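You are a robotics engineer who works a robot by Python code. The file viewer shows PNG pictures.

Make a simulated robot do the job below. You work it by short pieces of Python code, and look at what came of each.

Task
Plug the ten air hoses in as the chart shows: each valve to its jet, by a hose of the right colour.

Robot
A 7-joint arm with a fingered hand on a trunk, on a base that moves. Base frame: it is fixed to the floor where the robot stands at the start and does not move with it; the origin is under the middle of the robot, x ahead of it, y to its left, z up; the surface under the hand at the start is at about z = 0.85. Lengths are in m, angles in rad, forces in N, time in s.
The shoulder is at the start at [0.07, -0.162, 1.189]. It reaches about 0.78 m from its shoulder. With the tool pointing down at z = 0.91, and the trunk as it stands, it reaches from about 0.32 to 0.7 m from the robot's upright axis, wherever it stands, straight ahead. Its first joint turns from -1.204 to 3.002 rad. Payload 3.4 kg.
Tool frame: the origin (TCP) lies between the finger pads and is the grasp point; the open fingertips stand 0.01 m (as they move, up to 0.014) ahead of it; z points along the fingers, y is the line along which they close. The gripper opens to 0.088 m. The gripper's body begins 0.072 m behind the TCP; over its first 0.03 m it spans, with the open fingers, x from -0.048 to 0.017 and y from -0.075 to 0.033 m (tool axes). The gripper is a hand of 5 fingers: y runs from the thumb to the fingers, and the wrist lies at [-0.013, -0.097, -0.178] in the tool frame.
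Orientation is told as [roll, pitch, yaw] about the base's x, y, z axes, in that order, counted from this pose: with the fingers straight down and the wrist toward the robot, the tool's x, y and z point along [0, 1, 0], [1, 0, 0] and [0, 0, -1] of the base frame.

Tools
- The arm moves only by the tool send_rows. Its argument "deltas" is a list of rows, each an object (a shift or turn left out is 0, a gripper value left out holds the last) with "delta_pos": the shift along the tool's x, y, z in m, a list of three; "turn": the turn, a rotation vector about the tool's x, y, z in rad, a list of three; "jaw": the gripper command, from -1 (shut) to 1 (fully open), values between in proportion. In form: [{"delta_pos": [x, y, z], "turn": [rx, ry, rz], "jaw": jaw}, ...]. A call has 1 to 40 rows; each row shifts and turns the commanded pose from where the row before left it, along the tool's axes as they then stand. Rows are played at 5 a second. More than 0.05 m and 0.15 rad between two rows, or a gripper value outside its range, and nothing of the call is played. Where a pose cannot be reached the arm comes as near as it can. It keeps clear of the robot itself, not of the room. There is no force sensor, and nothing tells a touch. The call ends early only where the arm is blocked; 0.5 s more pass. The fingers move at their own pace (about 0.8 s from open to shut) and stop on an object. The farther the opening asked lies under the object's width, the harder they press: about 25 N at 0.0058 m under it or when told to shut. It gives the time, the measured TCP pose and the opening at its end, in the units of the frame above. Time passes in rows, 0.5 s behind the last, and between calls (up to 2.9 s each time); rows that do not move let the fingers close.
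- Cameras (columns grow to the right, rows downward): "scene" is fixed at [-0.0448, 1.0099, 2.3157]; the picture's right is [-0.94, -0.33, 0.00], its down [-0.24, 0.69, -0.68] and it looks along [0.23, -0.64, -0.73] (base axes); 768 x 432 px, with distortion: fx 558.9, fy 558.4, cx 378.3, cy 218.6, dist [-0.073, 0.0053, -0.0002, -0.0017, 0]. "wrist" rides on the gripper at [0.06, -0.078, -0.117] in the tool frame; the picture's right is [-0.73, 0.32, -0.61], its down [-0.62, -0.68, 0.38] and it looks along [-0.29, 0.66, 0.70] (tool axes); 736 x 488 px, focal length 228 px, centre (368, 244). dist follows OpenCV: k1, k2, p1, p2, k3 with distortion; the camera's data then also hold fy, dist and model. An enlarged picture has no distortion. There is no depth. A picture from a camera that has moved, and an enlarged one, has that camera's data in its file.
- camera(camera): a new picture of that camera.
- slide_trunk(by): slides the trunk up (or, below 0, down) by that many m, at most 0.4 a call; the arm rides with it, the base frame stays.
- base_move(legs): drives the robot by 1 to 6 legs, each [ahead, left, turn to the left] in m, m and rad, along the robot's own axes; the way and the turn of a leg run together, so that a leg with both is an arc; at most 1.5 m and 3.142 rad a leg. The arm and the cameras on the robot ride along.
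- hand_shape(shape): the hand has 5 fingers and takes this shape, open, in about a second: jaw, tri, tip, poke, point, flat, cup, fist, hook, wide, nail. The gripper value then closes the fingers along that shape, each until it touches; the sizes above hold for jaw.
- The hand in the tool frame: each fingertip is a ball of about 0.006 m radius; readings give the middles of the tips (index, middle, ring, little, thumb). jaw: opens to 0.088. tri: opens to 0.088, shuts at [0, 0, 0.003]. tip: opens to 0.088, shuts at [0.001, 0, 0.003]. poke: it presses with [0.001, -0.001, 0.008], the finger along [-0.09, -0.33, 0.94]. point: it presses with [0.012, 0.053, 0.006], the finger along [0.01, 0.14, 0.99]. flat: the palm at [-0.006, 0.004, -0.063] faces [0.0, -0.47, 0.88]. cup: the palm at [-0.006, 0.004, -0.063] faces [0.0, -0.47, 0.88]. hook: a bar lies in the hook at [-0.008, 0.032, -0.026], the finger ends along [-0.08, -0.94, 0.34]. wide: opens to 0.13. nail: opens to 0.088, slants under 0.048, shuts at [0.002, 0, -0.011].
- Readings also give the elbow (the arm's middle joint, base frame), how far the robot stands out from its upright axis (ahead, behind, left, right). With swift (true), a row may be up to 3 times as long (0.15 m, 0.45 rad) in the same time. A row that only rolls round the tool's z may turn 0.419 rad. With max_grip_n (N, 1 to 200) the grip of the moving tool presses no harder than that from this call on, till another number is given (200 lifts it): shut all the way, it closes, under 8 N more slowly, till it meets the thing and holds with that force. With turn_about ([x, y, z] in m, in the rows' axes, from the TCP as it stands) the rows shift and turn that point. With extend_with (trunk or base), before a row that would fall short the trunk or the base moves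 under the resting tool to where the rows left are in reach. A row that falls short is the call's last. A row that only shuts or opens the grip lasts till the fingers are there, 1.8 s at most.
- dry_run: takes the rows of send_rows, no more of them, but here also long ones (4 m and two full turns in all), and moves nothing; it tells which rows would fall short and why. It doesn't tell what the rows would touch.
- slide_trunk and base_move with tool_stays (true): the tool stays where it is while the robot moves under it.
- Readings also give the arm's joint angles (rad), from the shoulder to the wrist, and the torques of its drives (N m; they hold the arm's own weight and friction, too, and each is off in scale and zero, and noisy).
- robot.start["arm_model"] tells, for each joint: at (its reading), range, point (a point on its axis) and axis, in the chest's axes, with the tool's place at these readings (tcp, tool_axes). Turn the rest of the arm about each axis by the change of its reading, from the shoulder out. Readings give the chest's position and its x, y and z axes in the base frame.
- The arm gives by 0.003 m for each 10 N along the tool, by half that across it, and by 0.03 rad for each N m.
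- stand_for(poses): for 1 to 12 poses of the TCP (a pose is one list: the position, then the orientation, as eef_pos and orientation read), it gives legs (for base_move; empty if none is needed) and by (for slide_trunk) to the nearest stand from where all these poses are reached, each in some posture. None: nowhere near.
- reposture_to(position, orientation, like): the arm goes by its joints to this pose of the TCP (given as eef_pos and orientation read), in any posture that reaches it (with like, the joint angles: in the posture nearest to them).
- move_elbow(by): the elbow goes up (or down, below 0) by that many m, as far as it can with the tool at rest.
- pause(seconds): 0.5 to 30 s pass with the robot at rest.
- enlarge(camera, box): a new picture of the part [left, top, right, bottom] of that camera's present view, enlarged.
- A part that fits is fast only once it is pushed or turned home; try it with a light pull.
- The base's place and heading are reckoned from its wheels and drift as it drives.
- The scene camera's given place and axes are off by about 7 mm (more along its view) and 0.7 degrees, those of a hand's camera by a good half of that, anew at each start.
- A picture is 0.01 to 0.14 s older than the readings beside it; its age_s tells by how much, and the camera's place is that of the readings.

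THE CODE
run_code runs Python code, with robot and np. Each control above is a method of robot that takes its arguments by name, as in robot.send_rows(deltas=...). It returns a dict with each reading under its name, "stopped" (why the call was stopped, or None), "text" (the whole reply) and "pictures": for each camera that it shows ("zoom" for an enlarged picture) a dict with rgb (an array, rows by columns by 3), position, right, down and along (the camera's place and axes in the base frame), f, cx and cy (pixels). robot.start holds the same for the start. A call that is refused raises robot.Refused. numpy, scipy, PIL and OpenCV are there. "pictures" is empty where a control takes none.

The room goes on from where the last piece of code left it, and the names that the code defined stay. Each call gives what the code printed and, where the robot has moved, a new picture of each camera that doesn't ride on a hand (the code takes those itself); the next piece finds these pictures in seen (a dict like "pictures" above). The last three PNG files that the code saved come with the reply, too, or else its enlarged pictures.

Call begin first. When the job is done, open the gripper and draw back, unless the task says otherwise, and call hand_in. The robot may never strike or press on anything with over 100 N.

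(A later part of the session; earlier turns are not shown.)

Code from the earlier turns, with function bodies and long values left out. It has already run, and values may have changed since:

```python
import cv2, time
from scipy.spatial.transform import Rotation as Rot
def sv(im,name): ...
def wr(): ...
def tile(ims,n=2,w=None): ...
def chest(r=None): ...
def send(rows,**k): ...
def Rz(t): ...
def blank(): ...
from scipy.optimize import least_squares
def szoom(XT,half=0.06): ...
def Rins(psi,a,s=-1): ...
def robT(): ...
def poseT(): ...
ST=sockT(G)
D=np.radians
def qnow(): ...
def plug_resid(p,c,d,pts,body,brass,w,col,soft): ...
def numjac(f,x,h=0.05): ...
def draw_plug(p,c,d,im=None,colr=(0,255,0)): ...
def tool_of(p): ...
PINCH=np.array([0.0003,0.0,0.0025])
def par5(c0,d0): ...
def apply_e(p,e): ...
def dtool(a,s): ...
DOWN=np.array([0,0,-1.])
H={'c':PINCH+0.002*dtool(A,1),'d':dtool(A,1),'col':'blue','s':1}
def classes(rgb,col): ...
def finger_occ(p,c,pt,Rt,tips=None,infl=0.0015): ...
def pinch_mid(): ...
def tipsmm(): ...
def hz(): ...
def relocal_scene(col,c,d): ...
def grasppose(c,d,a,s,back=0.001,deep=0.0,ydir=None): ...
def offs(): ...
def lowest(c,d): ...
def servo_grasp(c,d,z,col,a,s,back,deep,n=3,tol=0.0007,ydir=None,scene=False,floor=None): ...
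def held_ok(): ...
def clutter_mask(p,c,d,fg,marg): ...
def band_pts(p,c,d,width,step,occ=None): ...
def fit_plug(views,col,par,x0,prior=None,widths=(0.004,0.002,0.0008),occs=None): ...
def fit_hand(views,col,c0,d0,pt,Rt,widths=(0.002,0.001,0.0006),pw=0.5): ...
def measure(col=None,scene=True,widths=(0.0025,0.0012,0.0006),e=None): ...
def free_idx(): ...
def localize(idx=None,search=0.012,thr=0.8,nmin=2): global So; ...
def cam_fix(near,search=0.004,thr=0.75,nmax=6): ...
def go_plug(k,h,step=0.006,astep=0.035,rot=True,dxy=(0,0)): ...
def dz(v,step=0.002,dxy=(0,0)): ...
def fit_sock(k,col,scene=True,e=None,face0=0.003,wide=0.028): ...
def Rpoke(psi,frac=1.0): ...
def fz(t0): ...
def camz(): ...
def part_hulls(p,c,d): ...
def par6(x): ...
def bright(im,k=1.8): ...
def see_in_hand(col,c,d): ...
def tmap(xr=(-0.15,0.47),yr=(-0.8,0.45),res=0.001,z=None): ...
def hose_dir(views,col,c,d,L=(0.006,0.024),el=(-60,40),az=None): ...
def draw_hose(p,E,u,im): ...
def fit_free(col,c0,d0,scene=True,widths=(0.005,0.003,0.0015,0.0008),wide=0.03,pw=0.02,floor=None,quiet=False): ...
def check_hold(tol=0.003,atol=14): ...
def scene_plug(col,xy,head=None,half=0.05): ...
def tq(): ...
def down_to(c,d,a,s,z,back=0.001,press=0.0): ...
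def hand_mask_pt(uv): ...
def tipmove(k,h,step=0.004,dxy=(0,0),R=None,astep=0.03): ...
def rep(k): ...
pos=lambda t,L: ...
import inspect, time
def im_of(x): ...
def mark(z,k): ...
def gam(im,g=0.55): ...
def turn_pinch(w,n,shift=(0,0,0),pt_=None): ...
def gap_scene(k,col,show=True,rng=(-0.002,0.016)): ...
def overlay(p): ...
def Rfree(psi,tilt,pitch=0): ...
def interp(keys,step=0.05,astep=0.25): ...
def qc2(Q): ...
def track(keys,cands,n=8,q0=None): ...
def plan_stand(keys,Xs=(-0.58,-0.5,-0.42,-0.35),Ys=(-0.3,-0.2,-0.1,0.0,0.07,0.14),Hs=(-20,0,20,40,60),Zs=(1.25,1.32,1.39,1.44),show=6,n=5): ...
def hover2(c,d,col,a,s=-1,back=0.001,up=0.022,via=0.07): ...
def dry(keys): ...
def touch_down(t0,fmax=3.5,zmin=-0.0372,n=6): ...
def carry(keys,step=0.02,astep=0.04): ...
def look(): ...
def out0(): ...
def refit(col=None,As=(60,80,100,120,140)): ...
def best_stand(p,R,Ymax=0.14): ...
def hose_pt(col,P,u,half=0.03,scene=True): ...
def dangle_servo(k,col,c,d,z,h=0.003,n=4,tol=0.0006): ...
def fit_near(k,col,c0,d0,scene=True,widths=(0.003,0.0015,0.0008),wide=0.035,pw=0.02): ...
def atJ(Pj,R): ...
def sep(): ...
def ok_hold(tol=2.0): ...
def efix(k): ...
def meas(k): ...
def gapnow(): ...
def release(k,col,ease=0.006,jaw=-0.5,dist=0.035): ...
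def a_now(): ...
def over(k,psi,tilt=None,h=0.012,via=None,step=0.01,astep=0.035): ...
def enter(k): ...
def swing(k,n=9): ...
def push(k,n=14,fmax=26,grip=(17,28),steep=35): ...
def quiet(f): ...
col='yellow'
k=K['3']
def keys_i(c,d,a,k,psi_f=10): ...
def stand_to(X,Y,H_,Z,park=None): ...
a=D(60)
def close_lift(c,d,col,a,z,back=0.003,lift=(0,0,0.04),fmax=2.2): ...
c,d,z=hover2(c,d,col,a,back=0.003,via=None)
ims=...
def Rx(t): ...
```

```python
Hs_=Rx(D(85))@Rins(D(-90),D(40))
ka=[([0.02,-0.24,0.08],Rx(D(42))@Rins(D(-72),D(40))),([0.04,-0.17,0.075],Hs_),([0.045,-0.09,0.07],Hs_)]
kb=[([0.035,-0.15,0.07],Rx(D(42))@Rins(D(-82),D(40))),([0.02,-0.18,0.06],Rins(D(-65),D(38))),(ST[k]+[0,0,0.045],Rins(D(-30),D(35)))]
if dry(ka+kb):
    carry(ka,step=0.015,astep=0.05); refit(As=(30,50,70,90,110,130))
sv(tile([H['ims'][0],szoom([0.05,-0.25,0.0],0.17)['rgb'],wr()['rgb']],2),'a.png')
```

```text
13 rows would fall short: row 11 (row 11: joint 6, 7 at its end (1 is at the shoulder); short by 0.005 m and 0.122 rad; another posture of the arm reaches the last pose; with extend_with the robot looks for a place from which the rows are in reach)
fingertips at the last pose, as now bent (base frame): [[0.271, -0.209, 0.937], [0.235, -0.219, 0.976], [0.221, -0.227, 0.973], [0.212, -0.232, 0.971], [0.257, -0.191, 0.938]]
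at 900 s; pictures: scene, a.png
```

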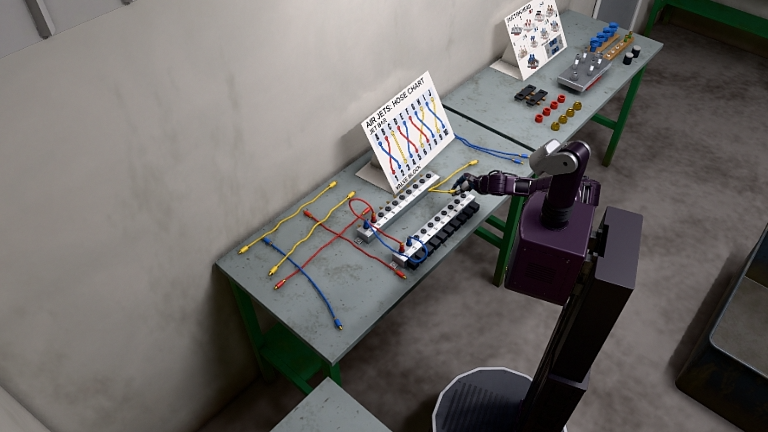

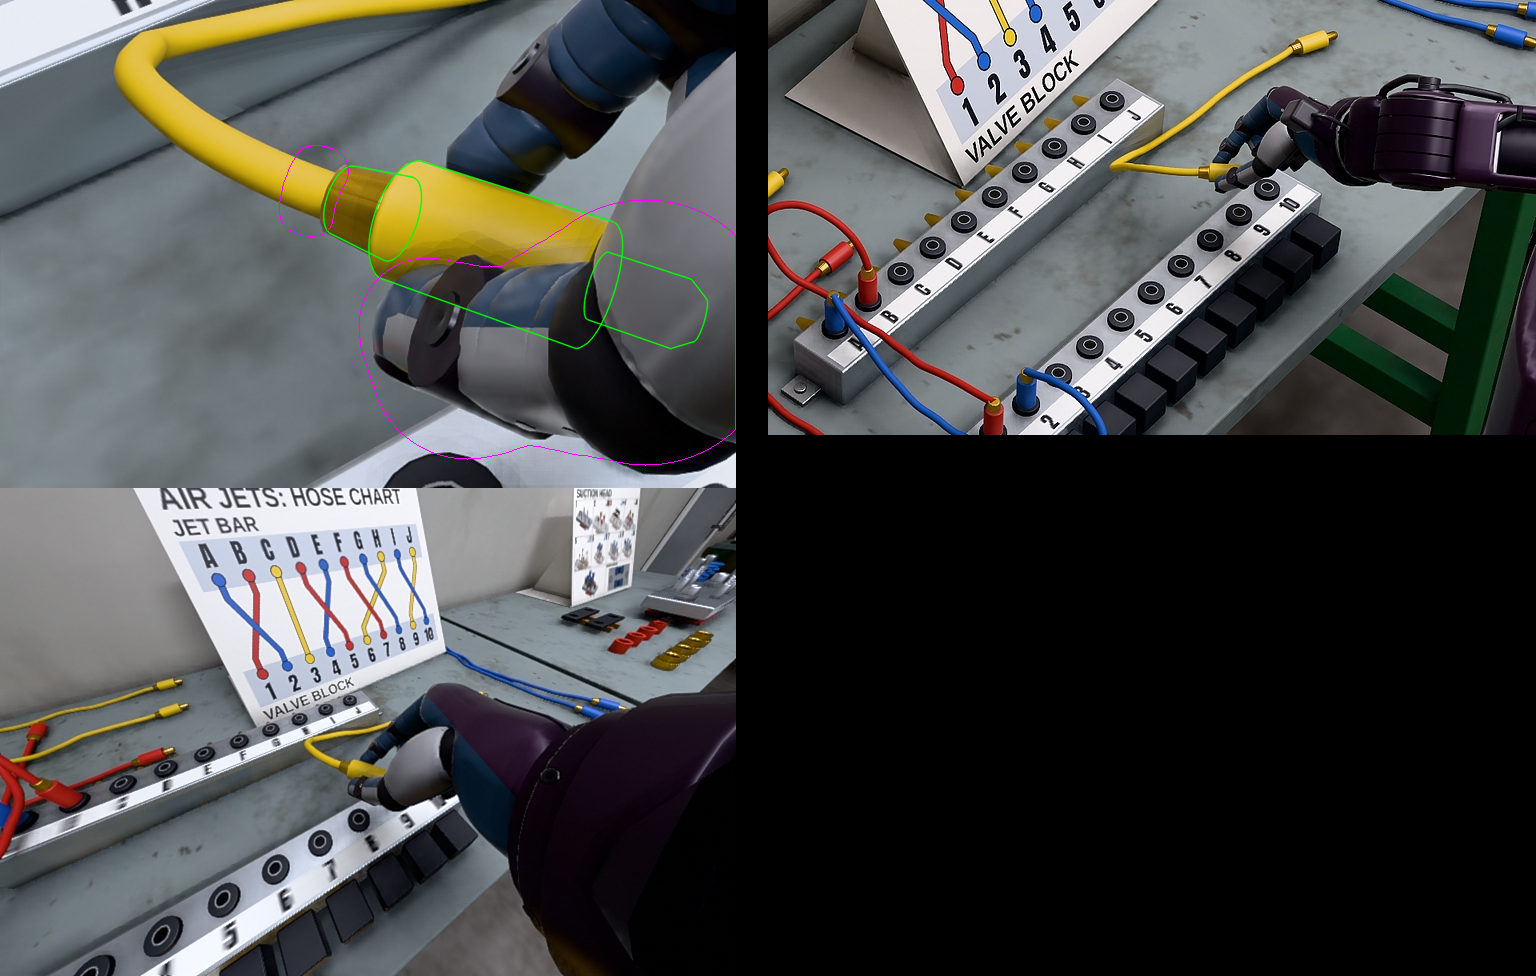

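```python
found=None
for yC,yD,pC,pD in ((-0.17,-0.21,-82,-65),(-0.17,-0.21,-78,-58),(-0.19,-0.23,-75,-55),(-0.19,-0.23,-70,-50)):
    kb=[([0.04,yC,0.07],Rx(D(45))@Rins(D(pC),D(42))),([0.03,yD,0.06],Rins(D(pD),D(42))),(ST[k]+[0,0,0.045],Rins(D(-30),D(35)))]
    if dry(ka+kb): found=kb; break
if found:
    carry(ka,step=0.015,astep=0.05); refit(As=(30,50,70,90,110,130))
sv(tile([H['ims'][0],szoom([0.05,-0.25,0.0],0.17)['rgb'],wr()['rgb']],2),'a.png')
```

```text
14 rows every row is in reach
fingertips at the last pose, as now bent (base frame): [[0.271, -0.209, 0.938], [0.235, -0.22, 0.9
plug c [ 0.0444 -0.0857  0.0703] d [-0.943  0.312  0.117] err 0.10 | tool c [-3.1 -1.7  0.8] d [-0.915 -0.146 -0.375] a 112.3 w 0.0097 out -0.3 along 3.9
(np.float64(2.5), np.float64(3.9))
at 909 s; pictures: scene, a.png
```

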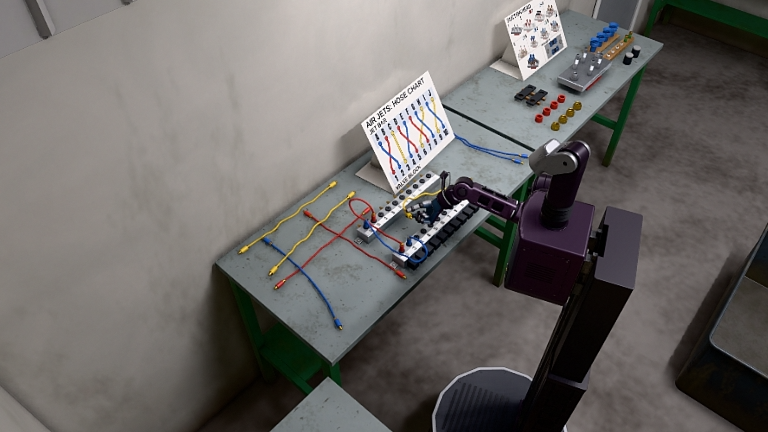

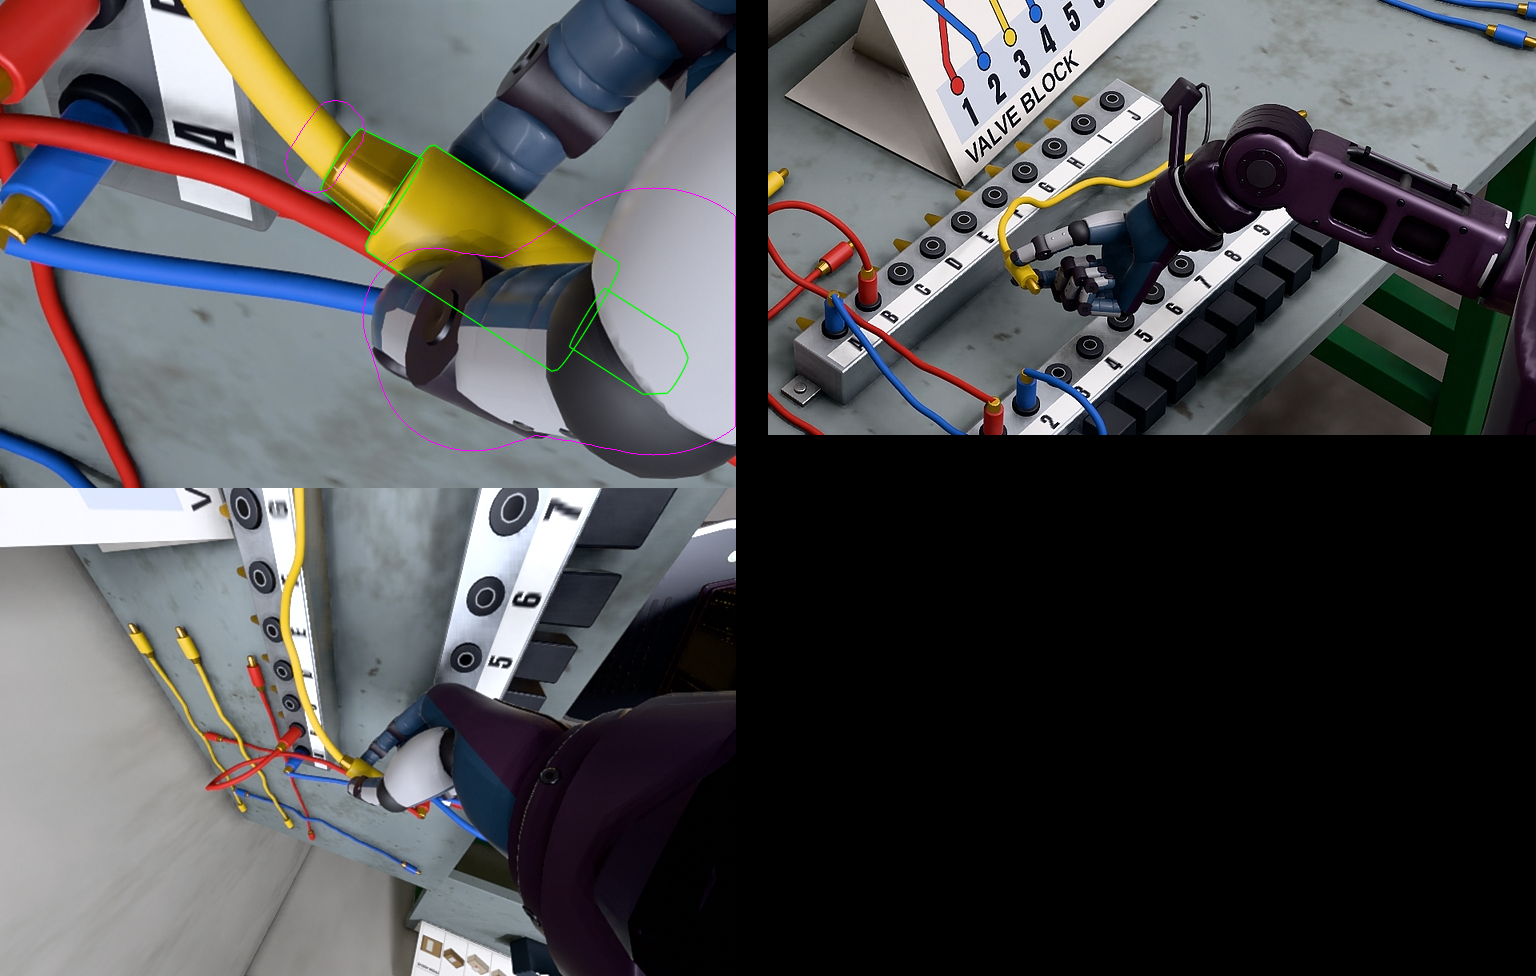

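```python
ims=[]
for f_ in (6,4,3):
    send([{'jaw':-1}]+[{}]*5,max_grip_n=f_); 
    if sep()<0.018: print('lost'); break
    refit(As=a_now()+np.array([-40,-20,0])); ims+=H['ims']; print(f_,tipsmm())
    if a_now()<60: break
send([{'jaw':-1}],max_grip_n=11)
sv(tile(ims+[szoom([0.05,-0.15,0.03],0.1)['rgb']],2),'a.png')
```

```text
plug c [ 0.0455 -0.0839  0.0692] d [-0.869  0.493  0.054] err 0.14 | tool c [-3.5 -0.7  3. ] d [-0.978 -0.101 -0.185] a 100.7 w 0.0084 out 1.2 along 3.7
(np.float64(2.3), np.float64(3.9))
6 [[0.1, 11.3, 4.1], [-7.3, -2.7, -44.6], [0.8, -11.6, 2.5]]
plug c [ 0.0455 -0.0839  0.0692] d [-0.861  0.505  0.052] err 0.14 | tool c [-3.5 -0.8  3. ] d [-0.98  -0.1   -0.171] a 99.9 w 0.0084 out 1.1 along 3.7
(np.float64(2.3), np.float64(4.0))
4 [[0.1, 11.3, 4.1], [-7.3, -2.7, -44.6], [0.8, -11.6, 2.5]]
plug c [ 0.0455 -0.0836  0.0694] d [-0.721  0.691 -0.046] err 0.14 | tool c [-3.7 -1.   3.3] d [-0.997 -0.021  0.069] a 86.1 w 0.01 out 0.5 along 4.1
(np.float64(1.8), np.float64(4.8))
3 [[0.1, 11.3, 4.1], [-7.3, -2.7, -44.6], [0.0, -13.1, 2.1]]
at 917 s; pictures: scene, a.png
```

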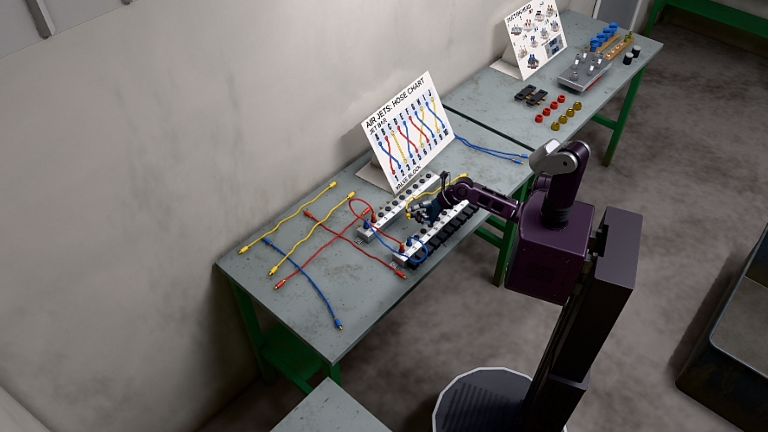

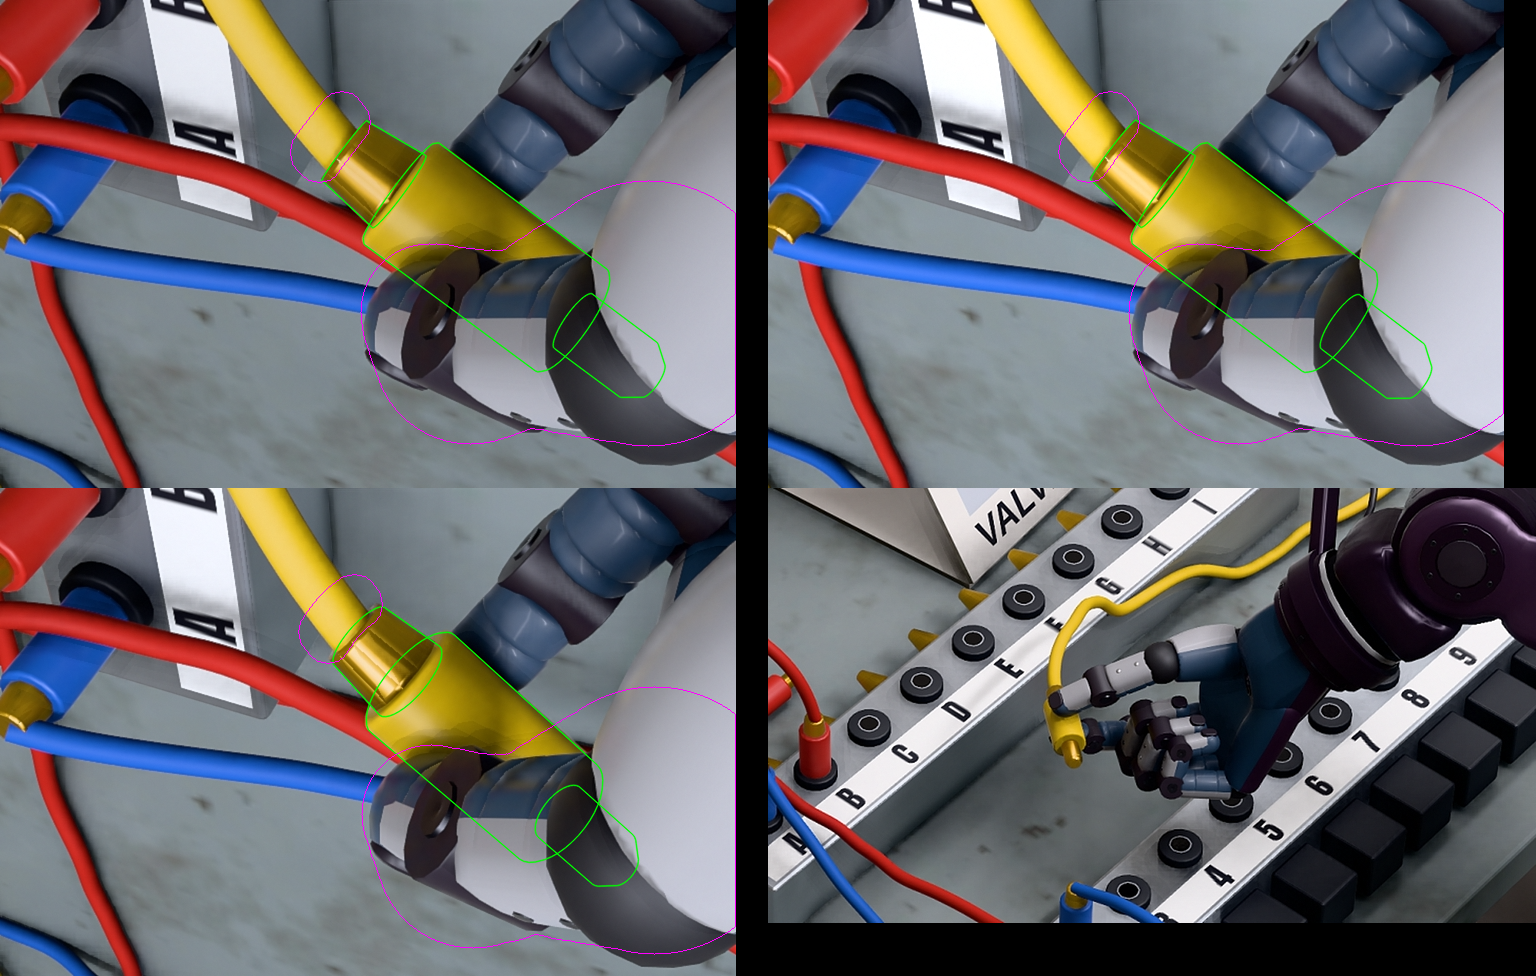

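```python
ims=[]
kk=[([0.105,-0.08,0.075],Rz(D(15))@Hs_)]
if dry(kk):
    send([{'jaw':-1}],max_grip_n=3); carry(kk,step=0.008,astep=0.04); send([{}]*3)
    if sep()<0.018: print('lost')
    else: refit(As=a_now()+np.array([-50,-30,-10])); ims+=H['ims']; print(tipsmm())
    send([{'jaw':-1}],max_grip_n=15)
sv(tile(ims+[szoom([0.08,-0.15,0.03],0.1)['rgb']],2),'a.png')
```

```text
1 rows every row is in reach
fingertips at the last pose, as now bent (base frame): [[0.357, -0.25, 0.96], [0.314, -0.276, 0.97
plug c [ 0.1052 -0.0769  0.0754] d [-0.564  0.823  0.062] err 0.13 | tool c [-3.  -0.9  5.7] d [-0.858 -0.139  0.495] a 60.0 w 0.0079 out 1.1 along 4.5
(np.float64(1.9), np.float64(5.5))
[[0.6, 11.4, 3.7], [-6.9, -3.0, -45.7], [-0.4, -12.3, 2.8]]
at 925 s; pictures: scene, a.png
```

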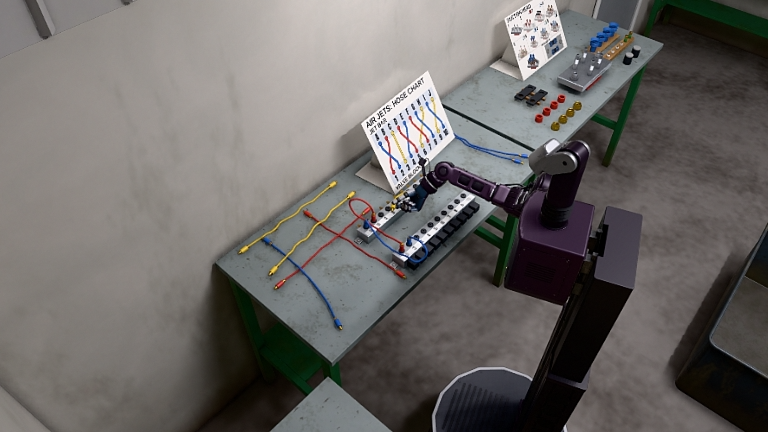

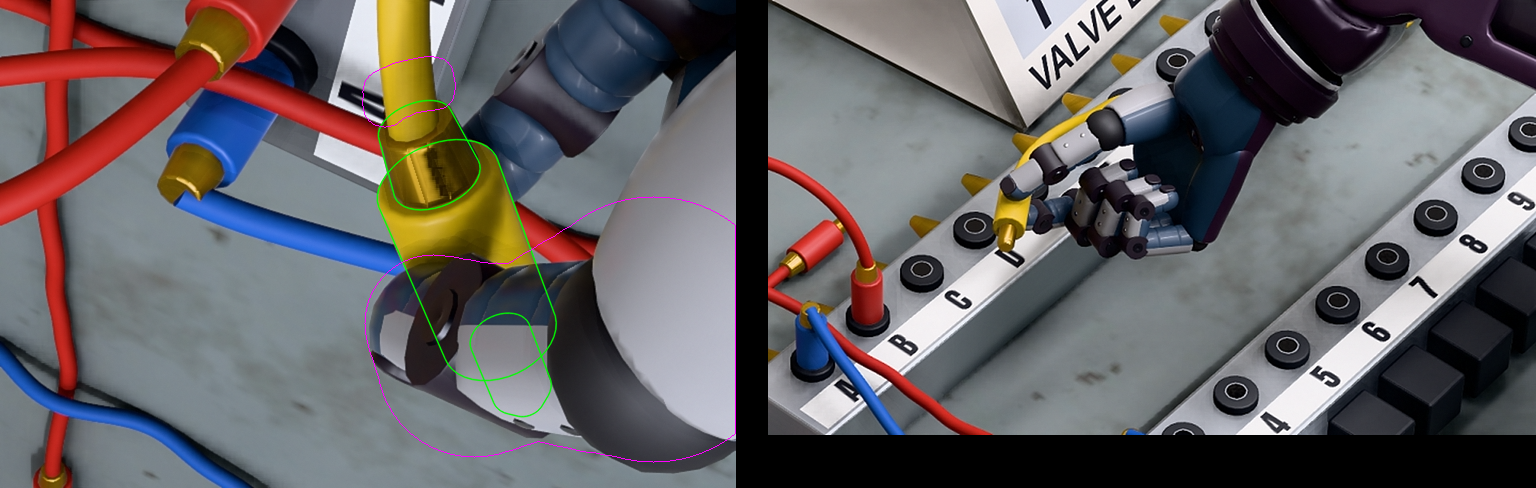

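```python
pt,Rt=poseT(); dw=Rt@H['d']; ax=np.cross(dw,DOWN); ang=np.arccos(dw@DOWN); ax/=np.linalg.norm(ax)
Rm=lambda f: Rot.from_rotvec(ax*ang*f).as_matrix()@Rt
print(Rm(1).round(2))
kk=[([0.07,-0.11,0.07],Rm(0.5)),([0.03,-0.14,0.065],Rins(D(-50),D(55)))]
ims=[]
if dry(kk+[(ST[k]+[0,0,0.045],Rins(D(-30),D(45)))]):
    carry(kk,step=0.01,astep=0.05); refit(As=(30,50,70,90,110)); ims+=H['ims']
sv(tile(ims+[szoom([0.06,-0.2,0.05],0.16)['rgb'],wr()['rgb']],2),'a.png')
```

```text
[[ 0.36  0.53  0.77]
 [ 0.37 -0.83  0.41]
 [ 0.86  0.14 -0.49]]
6 rows every row is in reach
fingertips at the last pose, as now bent (base frame): [[0.27, -0.21, 0.937], [0.228, -0.224, 0.96
plug c [ 0.0315 -0.1381  0.0594] d [ 0.092  0.232 -0.968] err 0.10 | tool c [-1.3 -0.9  6.1] d [-0.673 -0.116  0.73 ] a 42.7 w 0.0076 out 1.3 along 3.8
(np.float64(1.6), np.float64(5.0))
at 934 s; pictures: scene, a.png
```

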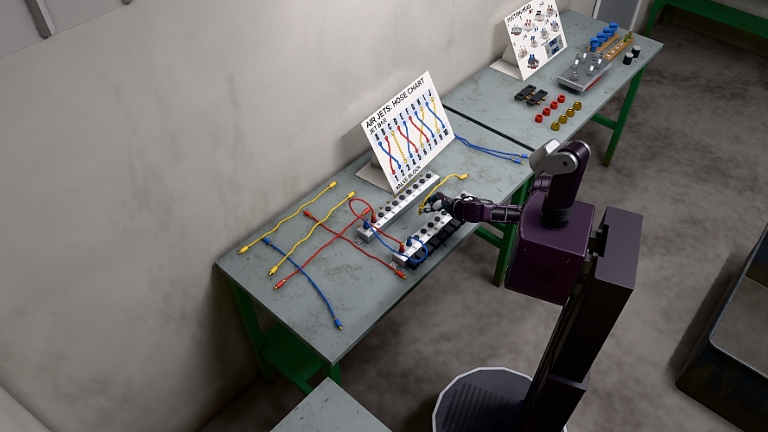

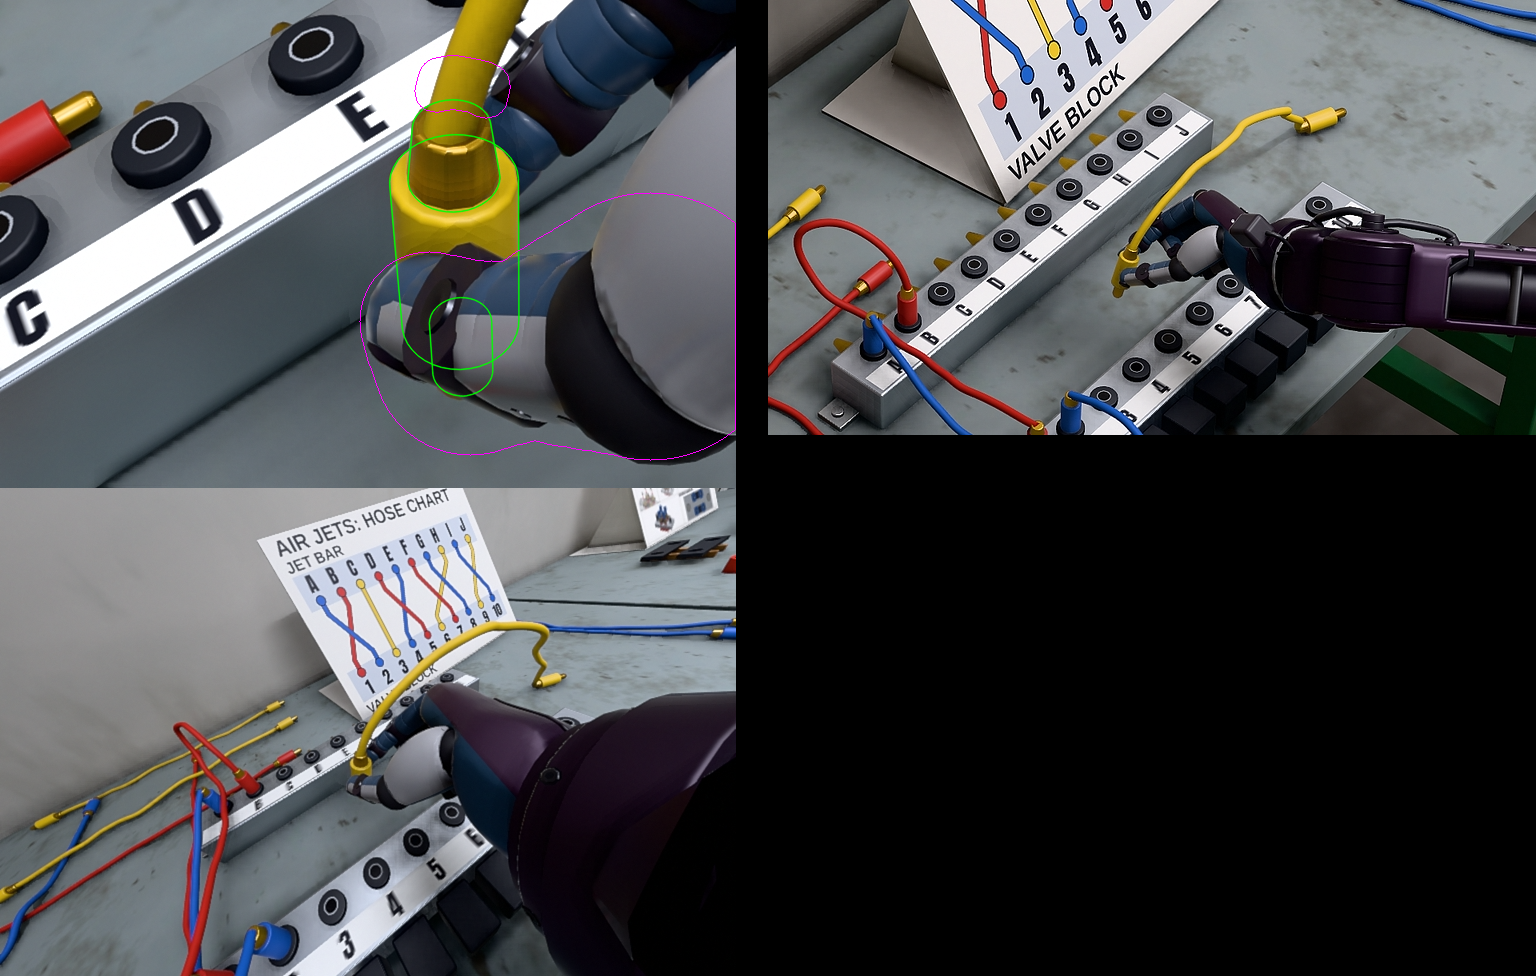

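```python
try:
    over(k,-30,38); ims=list(H['ims']); tp=enter(k); swing(k)
finally: sv(tile(ims+H['ims'],2),'a.png')
```

```text
3 rows every row is in reach
fingertips at the last pose, as now bent (base frame): [[0.269, -0.21, 0.9], [0.234, -0.22, 0.941]
plug c [ 0.001  -0.0752  0.0438] d [-0.166  0.035 -0.986] err 0.12 | tool c [-1.6 -0.4  7.3] d [-0.644 -0.16   0.748] a 40.7 w 0.0073 out 1.6 along 4.9
(np.float64(1.8), np.float64(5.4))
plug c [ 0.0024 -0.0759  0.0443] d [-0.09  -0.021 -0.996] err 0.33 | tool c [-1.2  1.1  6.9] d [-0.658 -0.066  0.75 ] a 41.3 w 0.0073 out 1.7 along 4.2
   tip ball [ 0.4 -0.9 22.9] tilt 5.3 gap 31.4 tips [[0.6, 11.4, 3.7], [0.8, -12.1, 3.2]]
plug c [ 0.0044 -0.0759  0.0265] d [-0.083 -0.023 -0.996] err 0.37 | tool c [-1.4  2.1  7.7] d [-0.657 -0.06   0.751] a 41.2 w 0.0073 out 2.2 along 4.9
   tip ball [ 2.6 -1.   5.1] tilt 4.9 gap 13.6 tips [[0.6, 11.4, 3.7], [0.8, -12.1, 3.2]]
plug c [ 0.0027 -0.0759  0.0288] d [-0.15   0.04  -0.988] err 0.13 | tool c [-2.   0.5  8.4] d [-0.636 -0.151  0.757] a 40.0 w 0.0073 out 2.0 along 5.8
   tip ball [-0.5  0.5  7.5] tilt 9.0 gap 15.9 tips [[0.6, 11.4, 3.7], [0.8, -12.1, 3.2]]
plug c [ 0.0015 -0.0751  0.0224] d [-0.02  -0.036 -0.999] err 0.38 | tool c [-1.1  1.6  6.7] d [-0.643  0.003  0.766] a 40.0 w 0.0073 out 1.7 along 4.1
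   tip ball [ 1.1 -0.4  0.9] tilt 2.3 gap 9.4 tips [[0.6, 11.4, 3.7], [0.8, -12.1, 3.2]]
fz 0.0
plug c [ 0.0012 -0.0758  0.0209] d [ 0.017 -0.045 -0.999] err 0.36 | tool c [-1.2  1.8  6.8] d [-0.634  0.037  0.772] a 39.4 w 0.0071 out 1.6 along 4.3
   tip ball [ 1.6 -1.3 -0.5] tilt 2.7 gap 8.0 tips [[0.6, 11.4, 3.7], [1.3, -11.6, 3.1]]
fz 1.8
at 941 s; pictures: scene, a.png
```

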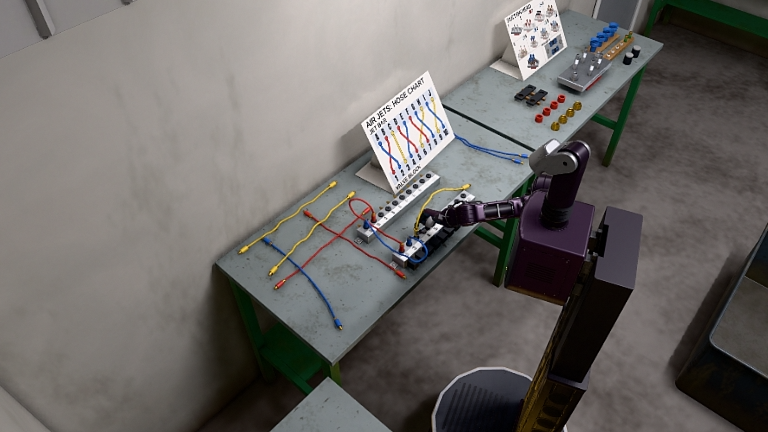

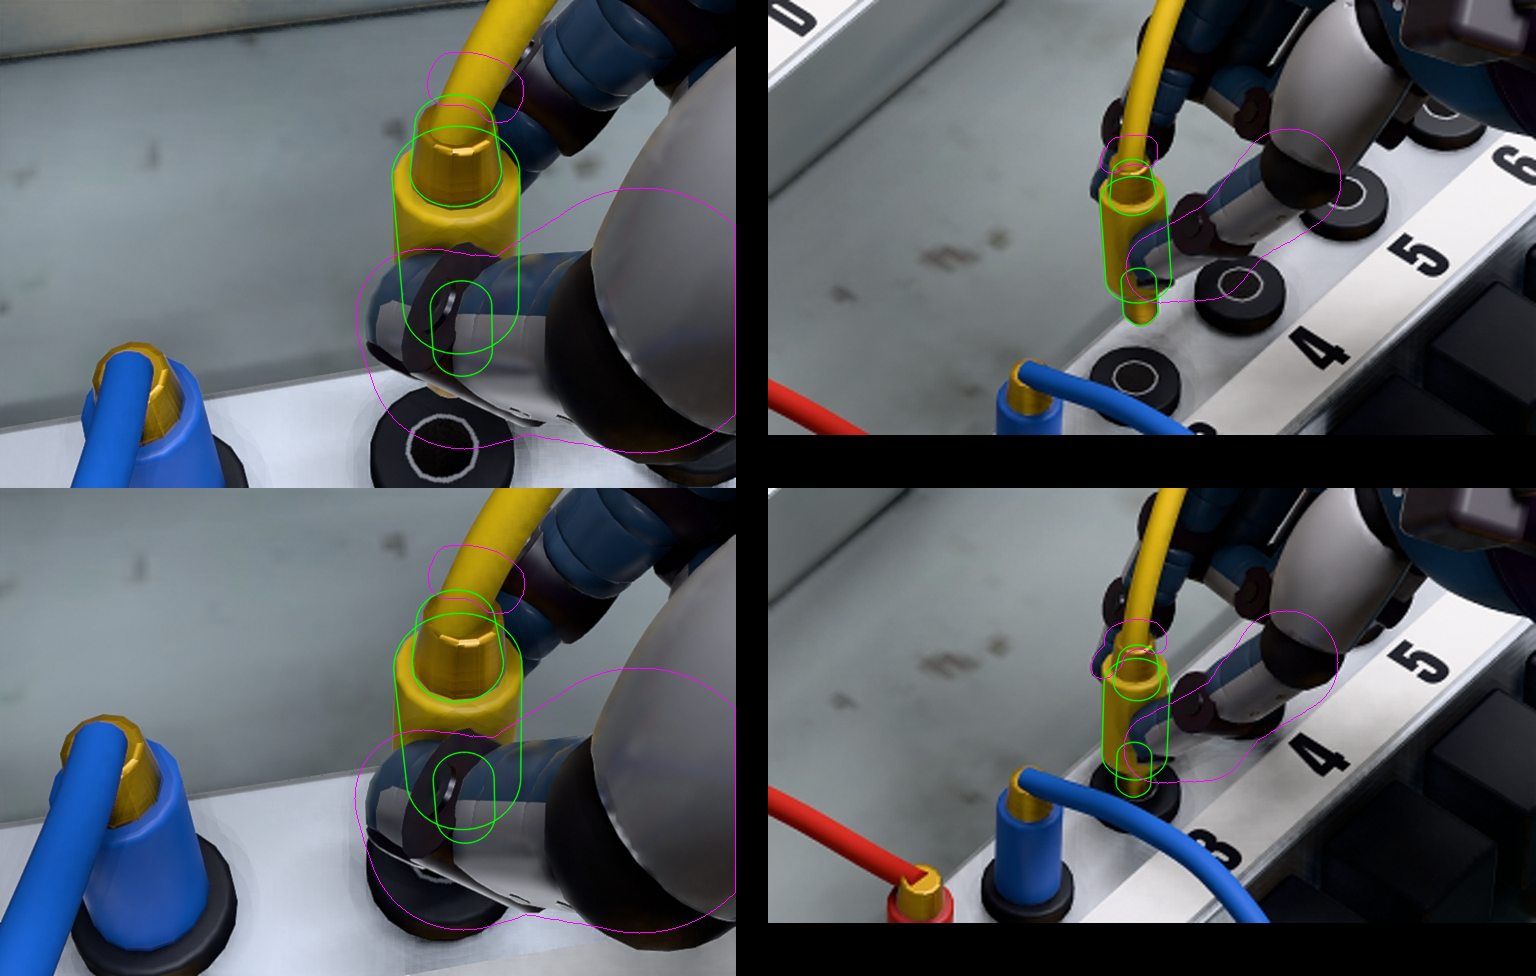

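```python
def measure(col=None,scene=True,widths=(0.0025,0.0012,0.0006),e=None):
    col=col or H['col']; z=hz()
    if e is not None: z=apply_e(z,e)
    pt,Rt=tool_of(z); vs=[z]+([szoom(pt,0.035)] if scene else []); best=None
    for dy,al in ((0,0),(-0.12,-0.0015),(0.12,0.0015),(-0.12,0.0015),(0.12,-0.0015)) if scene else ((0,0),):
        d0=H['d']+[0,dy,0]; d0/=np.linalg.norm(d0)
        r=fit_hand(vs,col,pt+Rt@(H['c']+al*H['d']),Rt@d0,pt,Rt,widths)
        if best is None or r[2]<best[2]: best=r
        if best[2]<0.16: break
    c,d,err,ims=best
    H['c']=Rt.T@(c-pt); H['d']=Rt.T@d; H['ims']=ims; H['tool']=(pt,Rt); H['cw']=c; H['dw']=d; H['err']=err; H['views']=vs
    print('plug',c.round(4),d.round(2),'err %.2f'%err,'| tool',(H['c']*1000).round(1),H['d'].round(2),'a %.0f'%np.degrees(np.arctan2(-H['d'][0],H['d'][2])),offs())
    return c,d
t=time.time(); meas(k); print(time.time()-t); ims=list(H['ims'])
try: swing(k)
finally: sv(tile(ims+H['ims'],2),'a.png')
```

```text
plug [ 0.0012 -0.0758  0.0209] [ 0.02 -0.05 -1.  ] err 0.36 | tool [-1.2  1.8  6.8] [-0.63  0.04  0.77] a 39 out 1.6 along 4.3
   tip ball [ 1.6 -1.3 -0.6] tilt 2.8 gap 7.9 tips [[0.6, 11.4, 3.7], [1.3, -11.6, 3.1]]
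8.847634553909302
at 941 s; pictures: a.png
```

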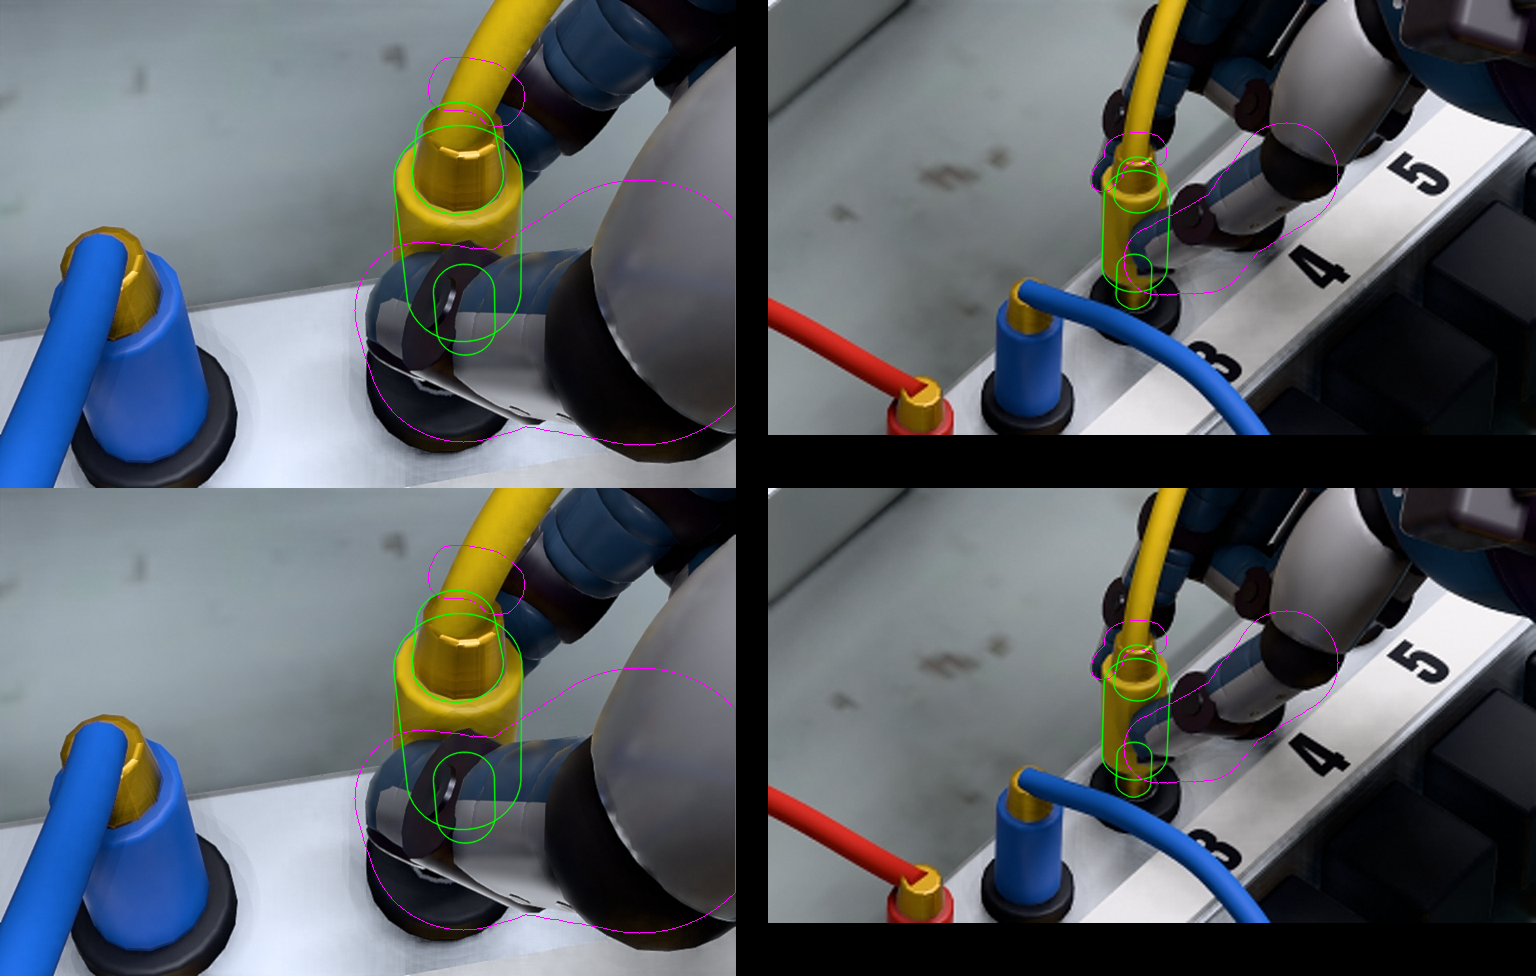

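```python
def fit_hand2(views,col,c0,d0,pt,Rt,widths,sig=0.001):
    "as fit_hand, with the wrist view's place free by about sig"
    par=par5(c0,d0); occs=[finger_occ(p,c0,pt,Rt) for p in views]; mid=pt+Rt@pinch_mid(); x=np.zeros(8); CL=[classes(p['rgb'],col) for p in views]
    cs=lambda x,i: (par(x[:5])[0]+(x[5:]*1e-3 if i==0 else 0),par(x[:5])[1])
    for wd in widths:
        data=[]; nn=0
        for i,(p,(b,br)) in enumerate(zip(views,CL)):
            c,d=cs(x,i); px=p['f']/np.linalg.norm(c-p['position']); W=max(2,wd*px); st_=max(1,int(W/4))
            oc=clutter_mask(p,c,d,np.maximum(b,br),max(wd*1.1,0.0012))|occs[i]; p['ign']=oc
            u,v=band_pts(p,c,d,W,st_,oc); soft=max(2.0,W*0.6)
            if len(u)<10: continue
            bb,brr=(cv2.blur(b,(int(soft)|1,)*2),cv2.blur(br,(int(soft)|1,)*2)) if soft>3 else (b,br)
            data.append((i,p,np.c_[u,v].astype(float),bb[v,u],brr[v,u],np.sqrt(600/max(len(u),600)),soft)); nn+=min(len(u),600)
        if not data: return c0,d0,np.zeros(3),9.0,[p['rgb'] for p in views]
        def f(x):
            r=[plug_resid(p,*cs(x,i),pts,b,br,w,col,soft) for i,p,pts,b,br,w,soft in data]
            c,d=cs(x,0); o=mid-c; oy=o@Rt[:,1]; o=o-(o@d)*d
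            return np.concatenate(r+[o/0.003*0.5,[oy/0.001*1.5],x[:5]*0.1,x[5:]*1e-3/sig*1.2])
        s=least_squares(f,x,x_scale=1.0,method='trf',max_nfev=12,jac=lambda x:numjac(f,x)); x=s.x
    ims=[draw_plug(p,*cs(x,i)) for i,p in enumerate(views)]
    return (*par(x[:5]),x[5:]*1e-3,float(np.sqrt(2*s.cost/nn)),ims)
def measure(col=None,scene=True,widths=(0.0025,0.0012,0.0006),e=None):
    col=col or H['col']; z=hz()
    if e is not None: z=apply_e(z,e)
    pt,Rt=tool_of(z); vs=[z]+([szoom(pt,0.035)] if scene else [])
    if scene:
        c,d,sh,err,ims=fit_hand2(vs,col,pt+Rt@H['c'],Rt@H['d'],pt,Rt,widths,0.0012 if e is None else 0.0006); pt=pt-sh
    else: c,d,err,ims=fit_hand(vs,col,pt+Rt@H['c'],Rt@H['d'],pt,Rt,widths); sh=np.zeros(3)
    H['c']=Rt.T@(c-pt); H['d']=Rt.T@d; H['ims']=ims; H['tool']=(pt,Rt); H['cw']=c; H['dw']=d; H['err']=err; H['views']=vs
    print('plug',c.round(4),d.round(2),'err %.2f'%err,'| tool',(H['c']*1000).round(1),H['d'].round(2),'a %.0f'%np.degrees(np.arctan2(-H['d'][0],H['d'][2])),offs(),'sh',(sh*1000).round(1),'e' if e is not None else '')
    return c,d
t=time.time(); meas(k); print(time.time()-t); meas(k)
sv(tile(H['ims'],2),'a.png')
```

```text
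plug [ 0.0016 -0.0757  0.0239] [-0.09  0.04 -1.  ] err 0.23 | tool [-1.  -0.3  6.4] [-0.61 -0.09  0.78] a 38 out 1.4 along 3.9 sh [-2.3  1.  -2.6] 
   tip ball [-0.2  0.6  2.5] tilt 5.5 gap 11.0 tips [[0.6, 11.4, 3.7], [1.3, -11.6, 3.1]]
3.5854315757751465
plug [ 0.0015 -0.0756  0.0241] [-0.08  0.04 -1.  ] err 0.23 | tool [-1.  -0.4  6.3] [-0.61 -0.09  0.78] a 38 out 1.4 along 3.8 sh [-2.3  0.9 -2.7] 
   tip ball [-0.3  0.7  2.7] tilt 5.3 gap 11.1 tips [[0.6, 11.4, 3.7], [1.3, -11.6, 3.1]]
at 941 s; pictures: a.png
```

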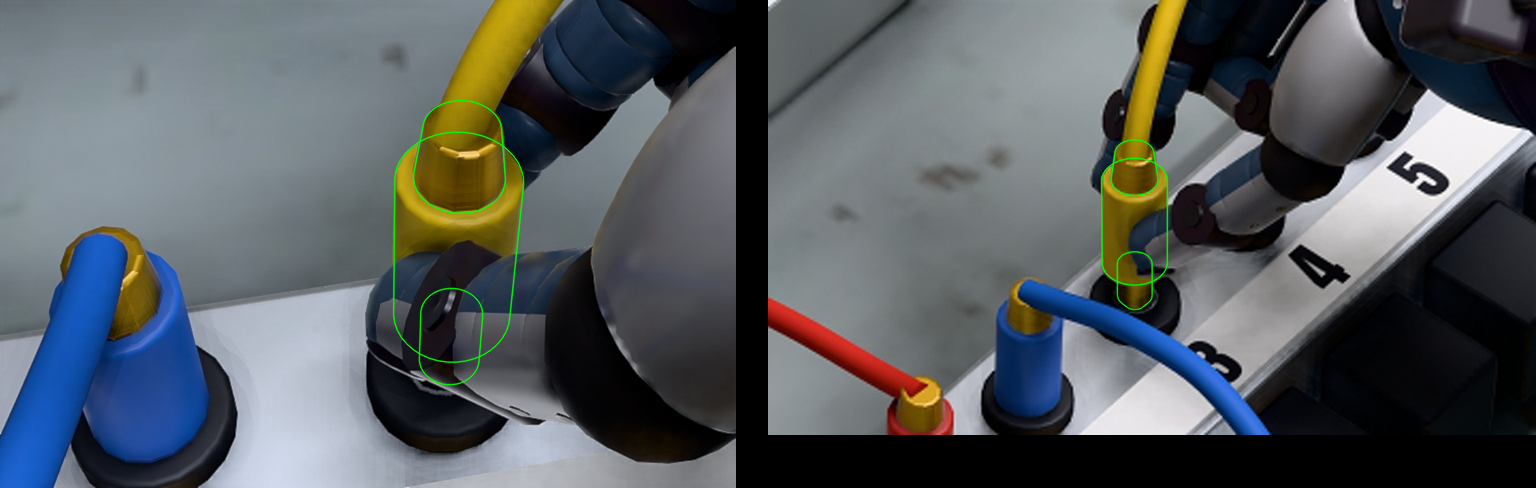

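```python
try: push(k,n=16,steep=32)
finally: sv(tile(H['ims'],2),'a.png')
```

```text
gap 10.4 top [ 0.9 -0.4] [-0.034  0.04 ] out 0.9 along 3.7 fz 5.3 tcp z 0.0265 hand 38 err 0.27
   gap 8.8 top [ 0.2 -0.8] [0.021 0.01 ] out 0.7 along 3.5 fz 7.5 tcp z 0.0262 hand 38 err 0.24
   gap 9.3 top [-0.2  2.4] [ 0.045 -0.074] out 0.4 along 2.4 fz 5.7 tcp z 0.0237 hand 38 err 0.32
   gap 7.0 top [ 1.3 -0.2] [ 0.024 -0.057] out 0.6 along 3.2 fz 6.3 tcp z 0.0254 hand 33 err 0.27
   gap 7.4 top [ 0.2 -0.2] [ 0.076 -0.05 ] out 0.6 along 1.4 fz 10.2 tcp z 0.0227 hand 33 err 0.29
   gap 6.7 top [ 0.7 -1. ] [ 0.065 -0.028] out 0.9 along 2.2 fz 11.0 tcp z 0.0232 hand 33 err 0.31
   gap 6.4 top [ 1.1 -1.2] [ 0.061 -0.036] out 1.1 along 2.1 fz 10.8 tcp z 0.0227 hand 33 err 0.30
   gap 5.9 top [ 1.5 -1.4] [ 0.05  -0.031] out 1.3 along 1.8 fz 15.4 tcp z 0.0222 hand 33 err 0.31
   gap 5.9 top [ 1.4 -1.2] [ 0.056 -0.037] out 1.2 along 1.7 fz 15.8 tcp z 0.0220 hand 33 err 0.32
   gap 2.5 top [ 1.6 -1.4] [ 0.076 -0.063] out 1.2 along 1.4 fz 19.1 tcp z 0.0206 hand 33 err 0.32
   gap 2.4 top [ 1.1 -0.5] [ 0.075 -0.082] out 0.9 along 1.1 fz 12.9 tcp z 0.0172 hand 33 err 0.31
   gap 2.0 top [ 1.3 -0.7] [ 0.072 -0.082] out 0.9 along 1.2 fz 14.0 tcp z 0.0168 hand 33 err 0.32
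   gap 1.7 top [ 1.4 -0.8] [ 0.072 -0.082] out 1.0 along 1.1 fz 15.9 tcp z 0.0162 hand 33 err 0.32
   gap 1.7 top [ 1.5 -0.9] [ 0.074 -0.08 ] out 1.1 along 0.9 fz 18.8 tcp z 0.0160 hand 33 err 0.33
   gap 2.3 top [ 1.4 -0.8] [ 0.067 -0.095] out 2.2 along -0.6 fz 17.6 tcp z 0.0153 hand 33 err 0.28
   gap 2.3 top [ 1.4 -0.8] [ 0.066 -0.094] out 2.2 along -0.7 fz 18.9 tcp z 0.0151 hand 33 err 0.29
at 954 s; pictures: scene, a.png
```

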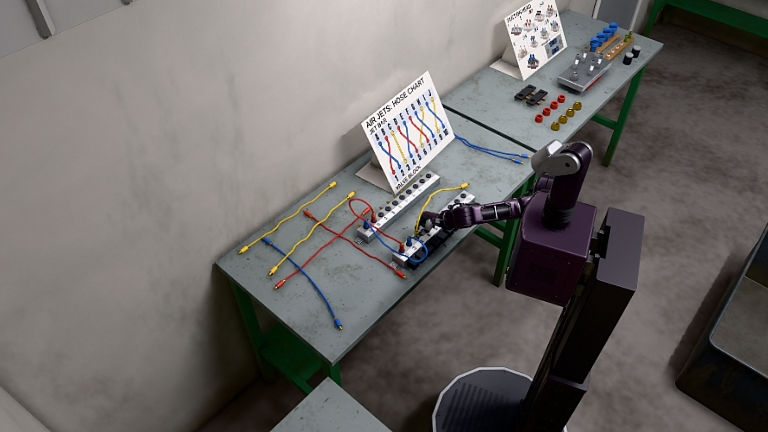

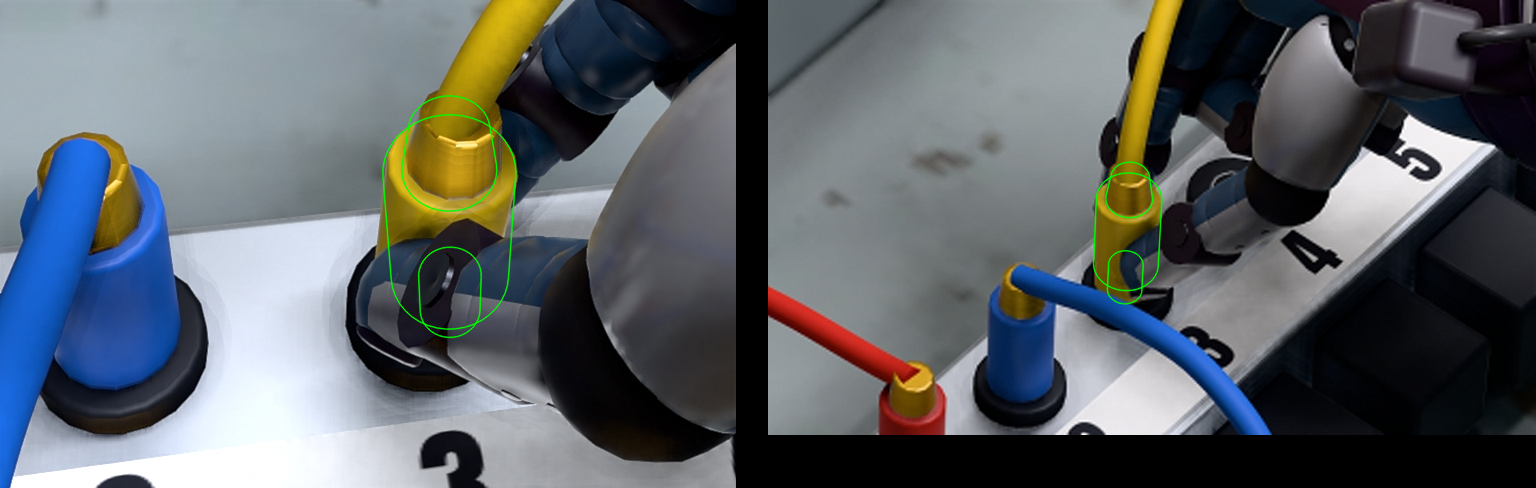

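```python
g,im=release(k,'yellow',ease=0.008)
pt,Rt=poseT(); carry([(pt+[-0.05,-0.02,0.03],None)],step=0.015)
g,c,d,im2,vs=fit_sock(k,'yellow',e=efix(k),face0=0.0)
sv(tile(im2+[szoom([0.06,-0.22,0.03],0.17)['rgb'],gam(szoom(ST[k]+[0,0.02,0.015],0.02)['rgb'])],2),'a.png')
```

```text
fz 3.6
3 gap -0.5 mm tilt [-1.3  1.6] xy [ 0.7 -0.6] fit 0.33
3 gap -0.0 mm tilt [-1.   1.7] xy [ 0.7 -0.5] fit 0.33
at 961 s; pictures: scene, a.png
```

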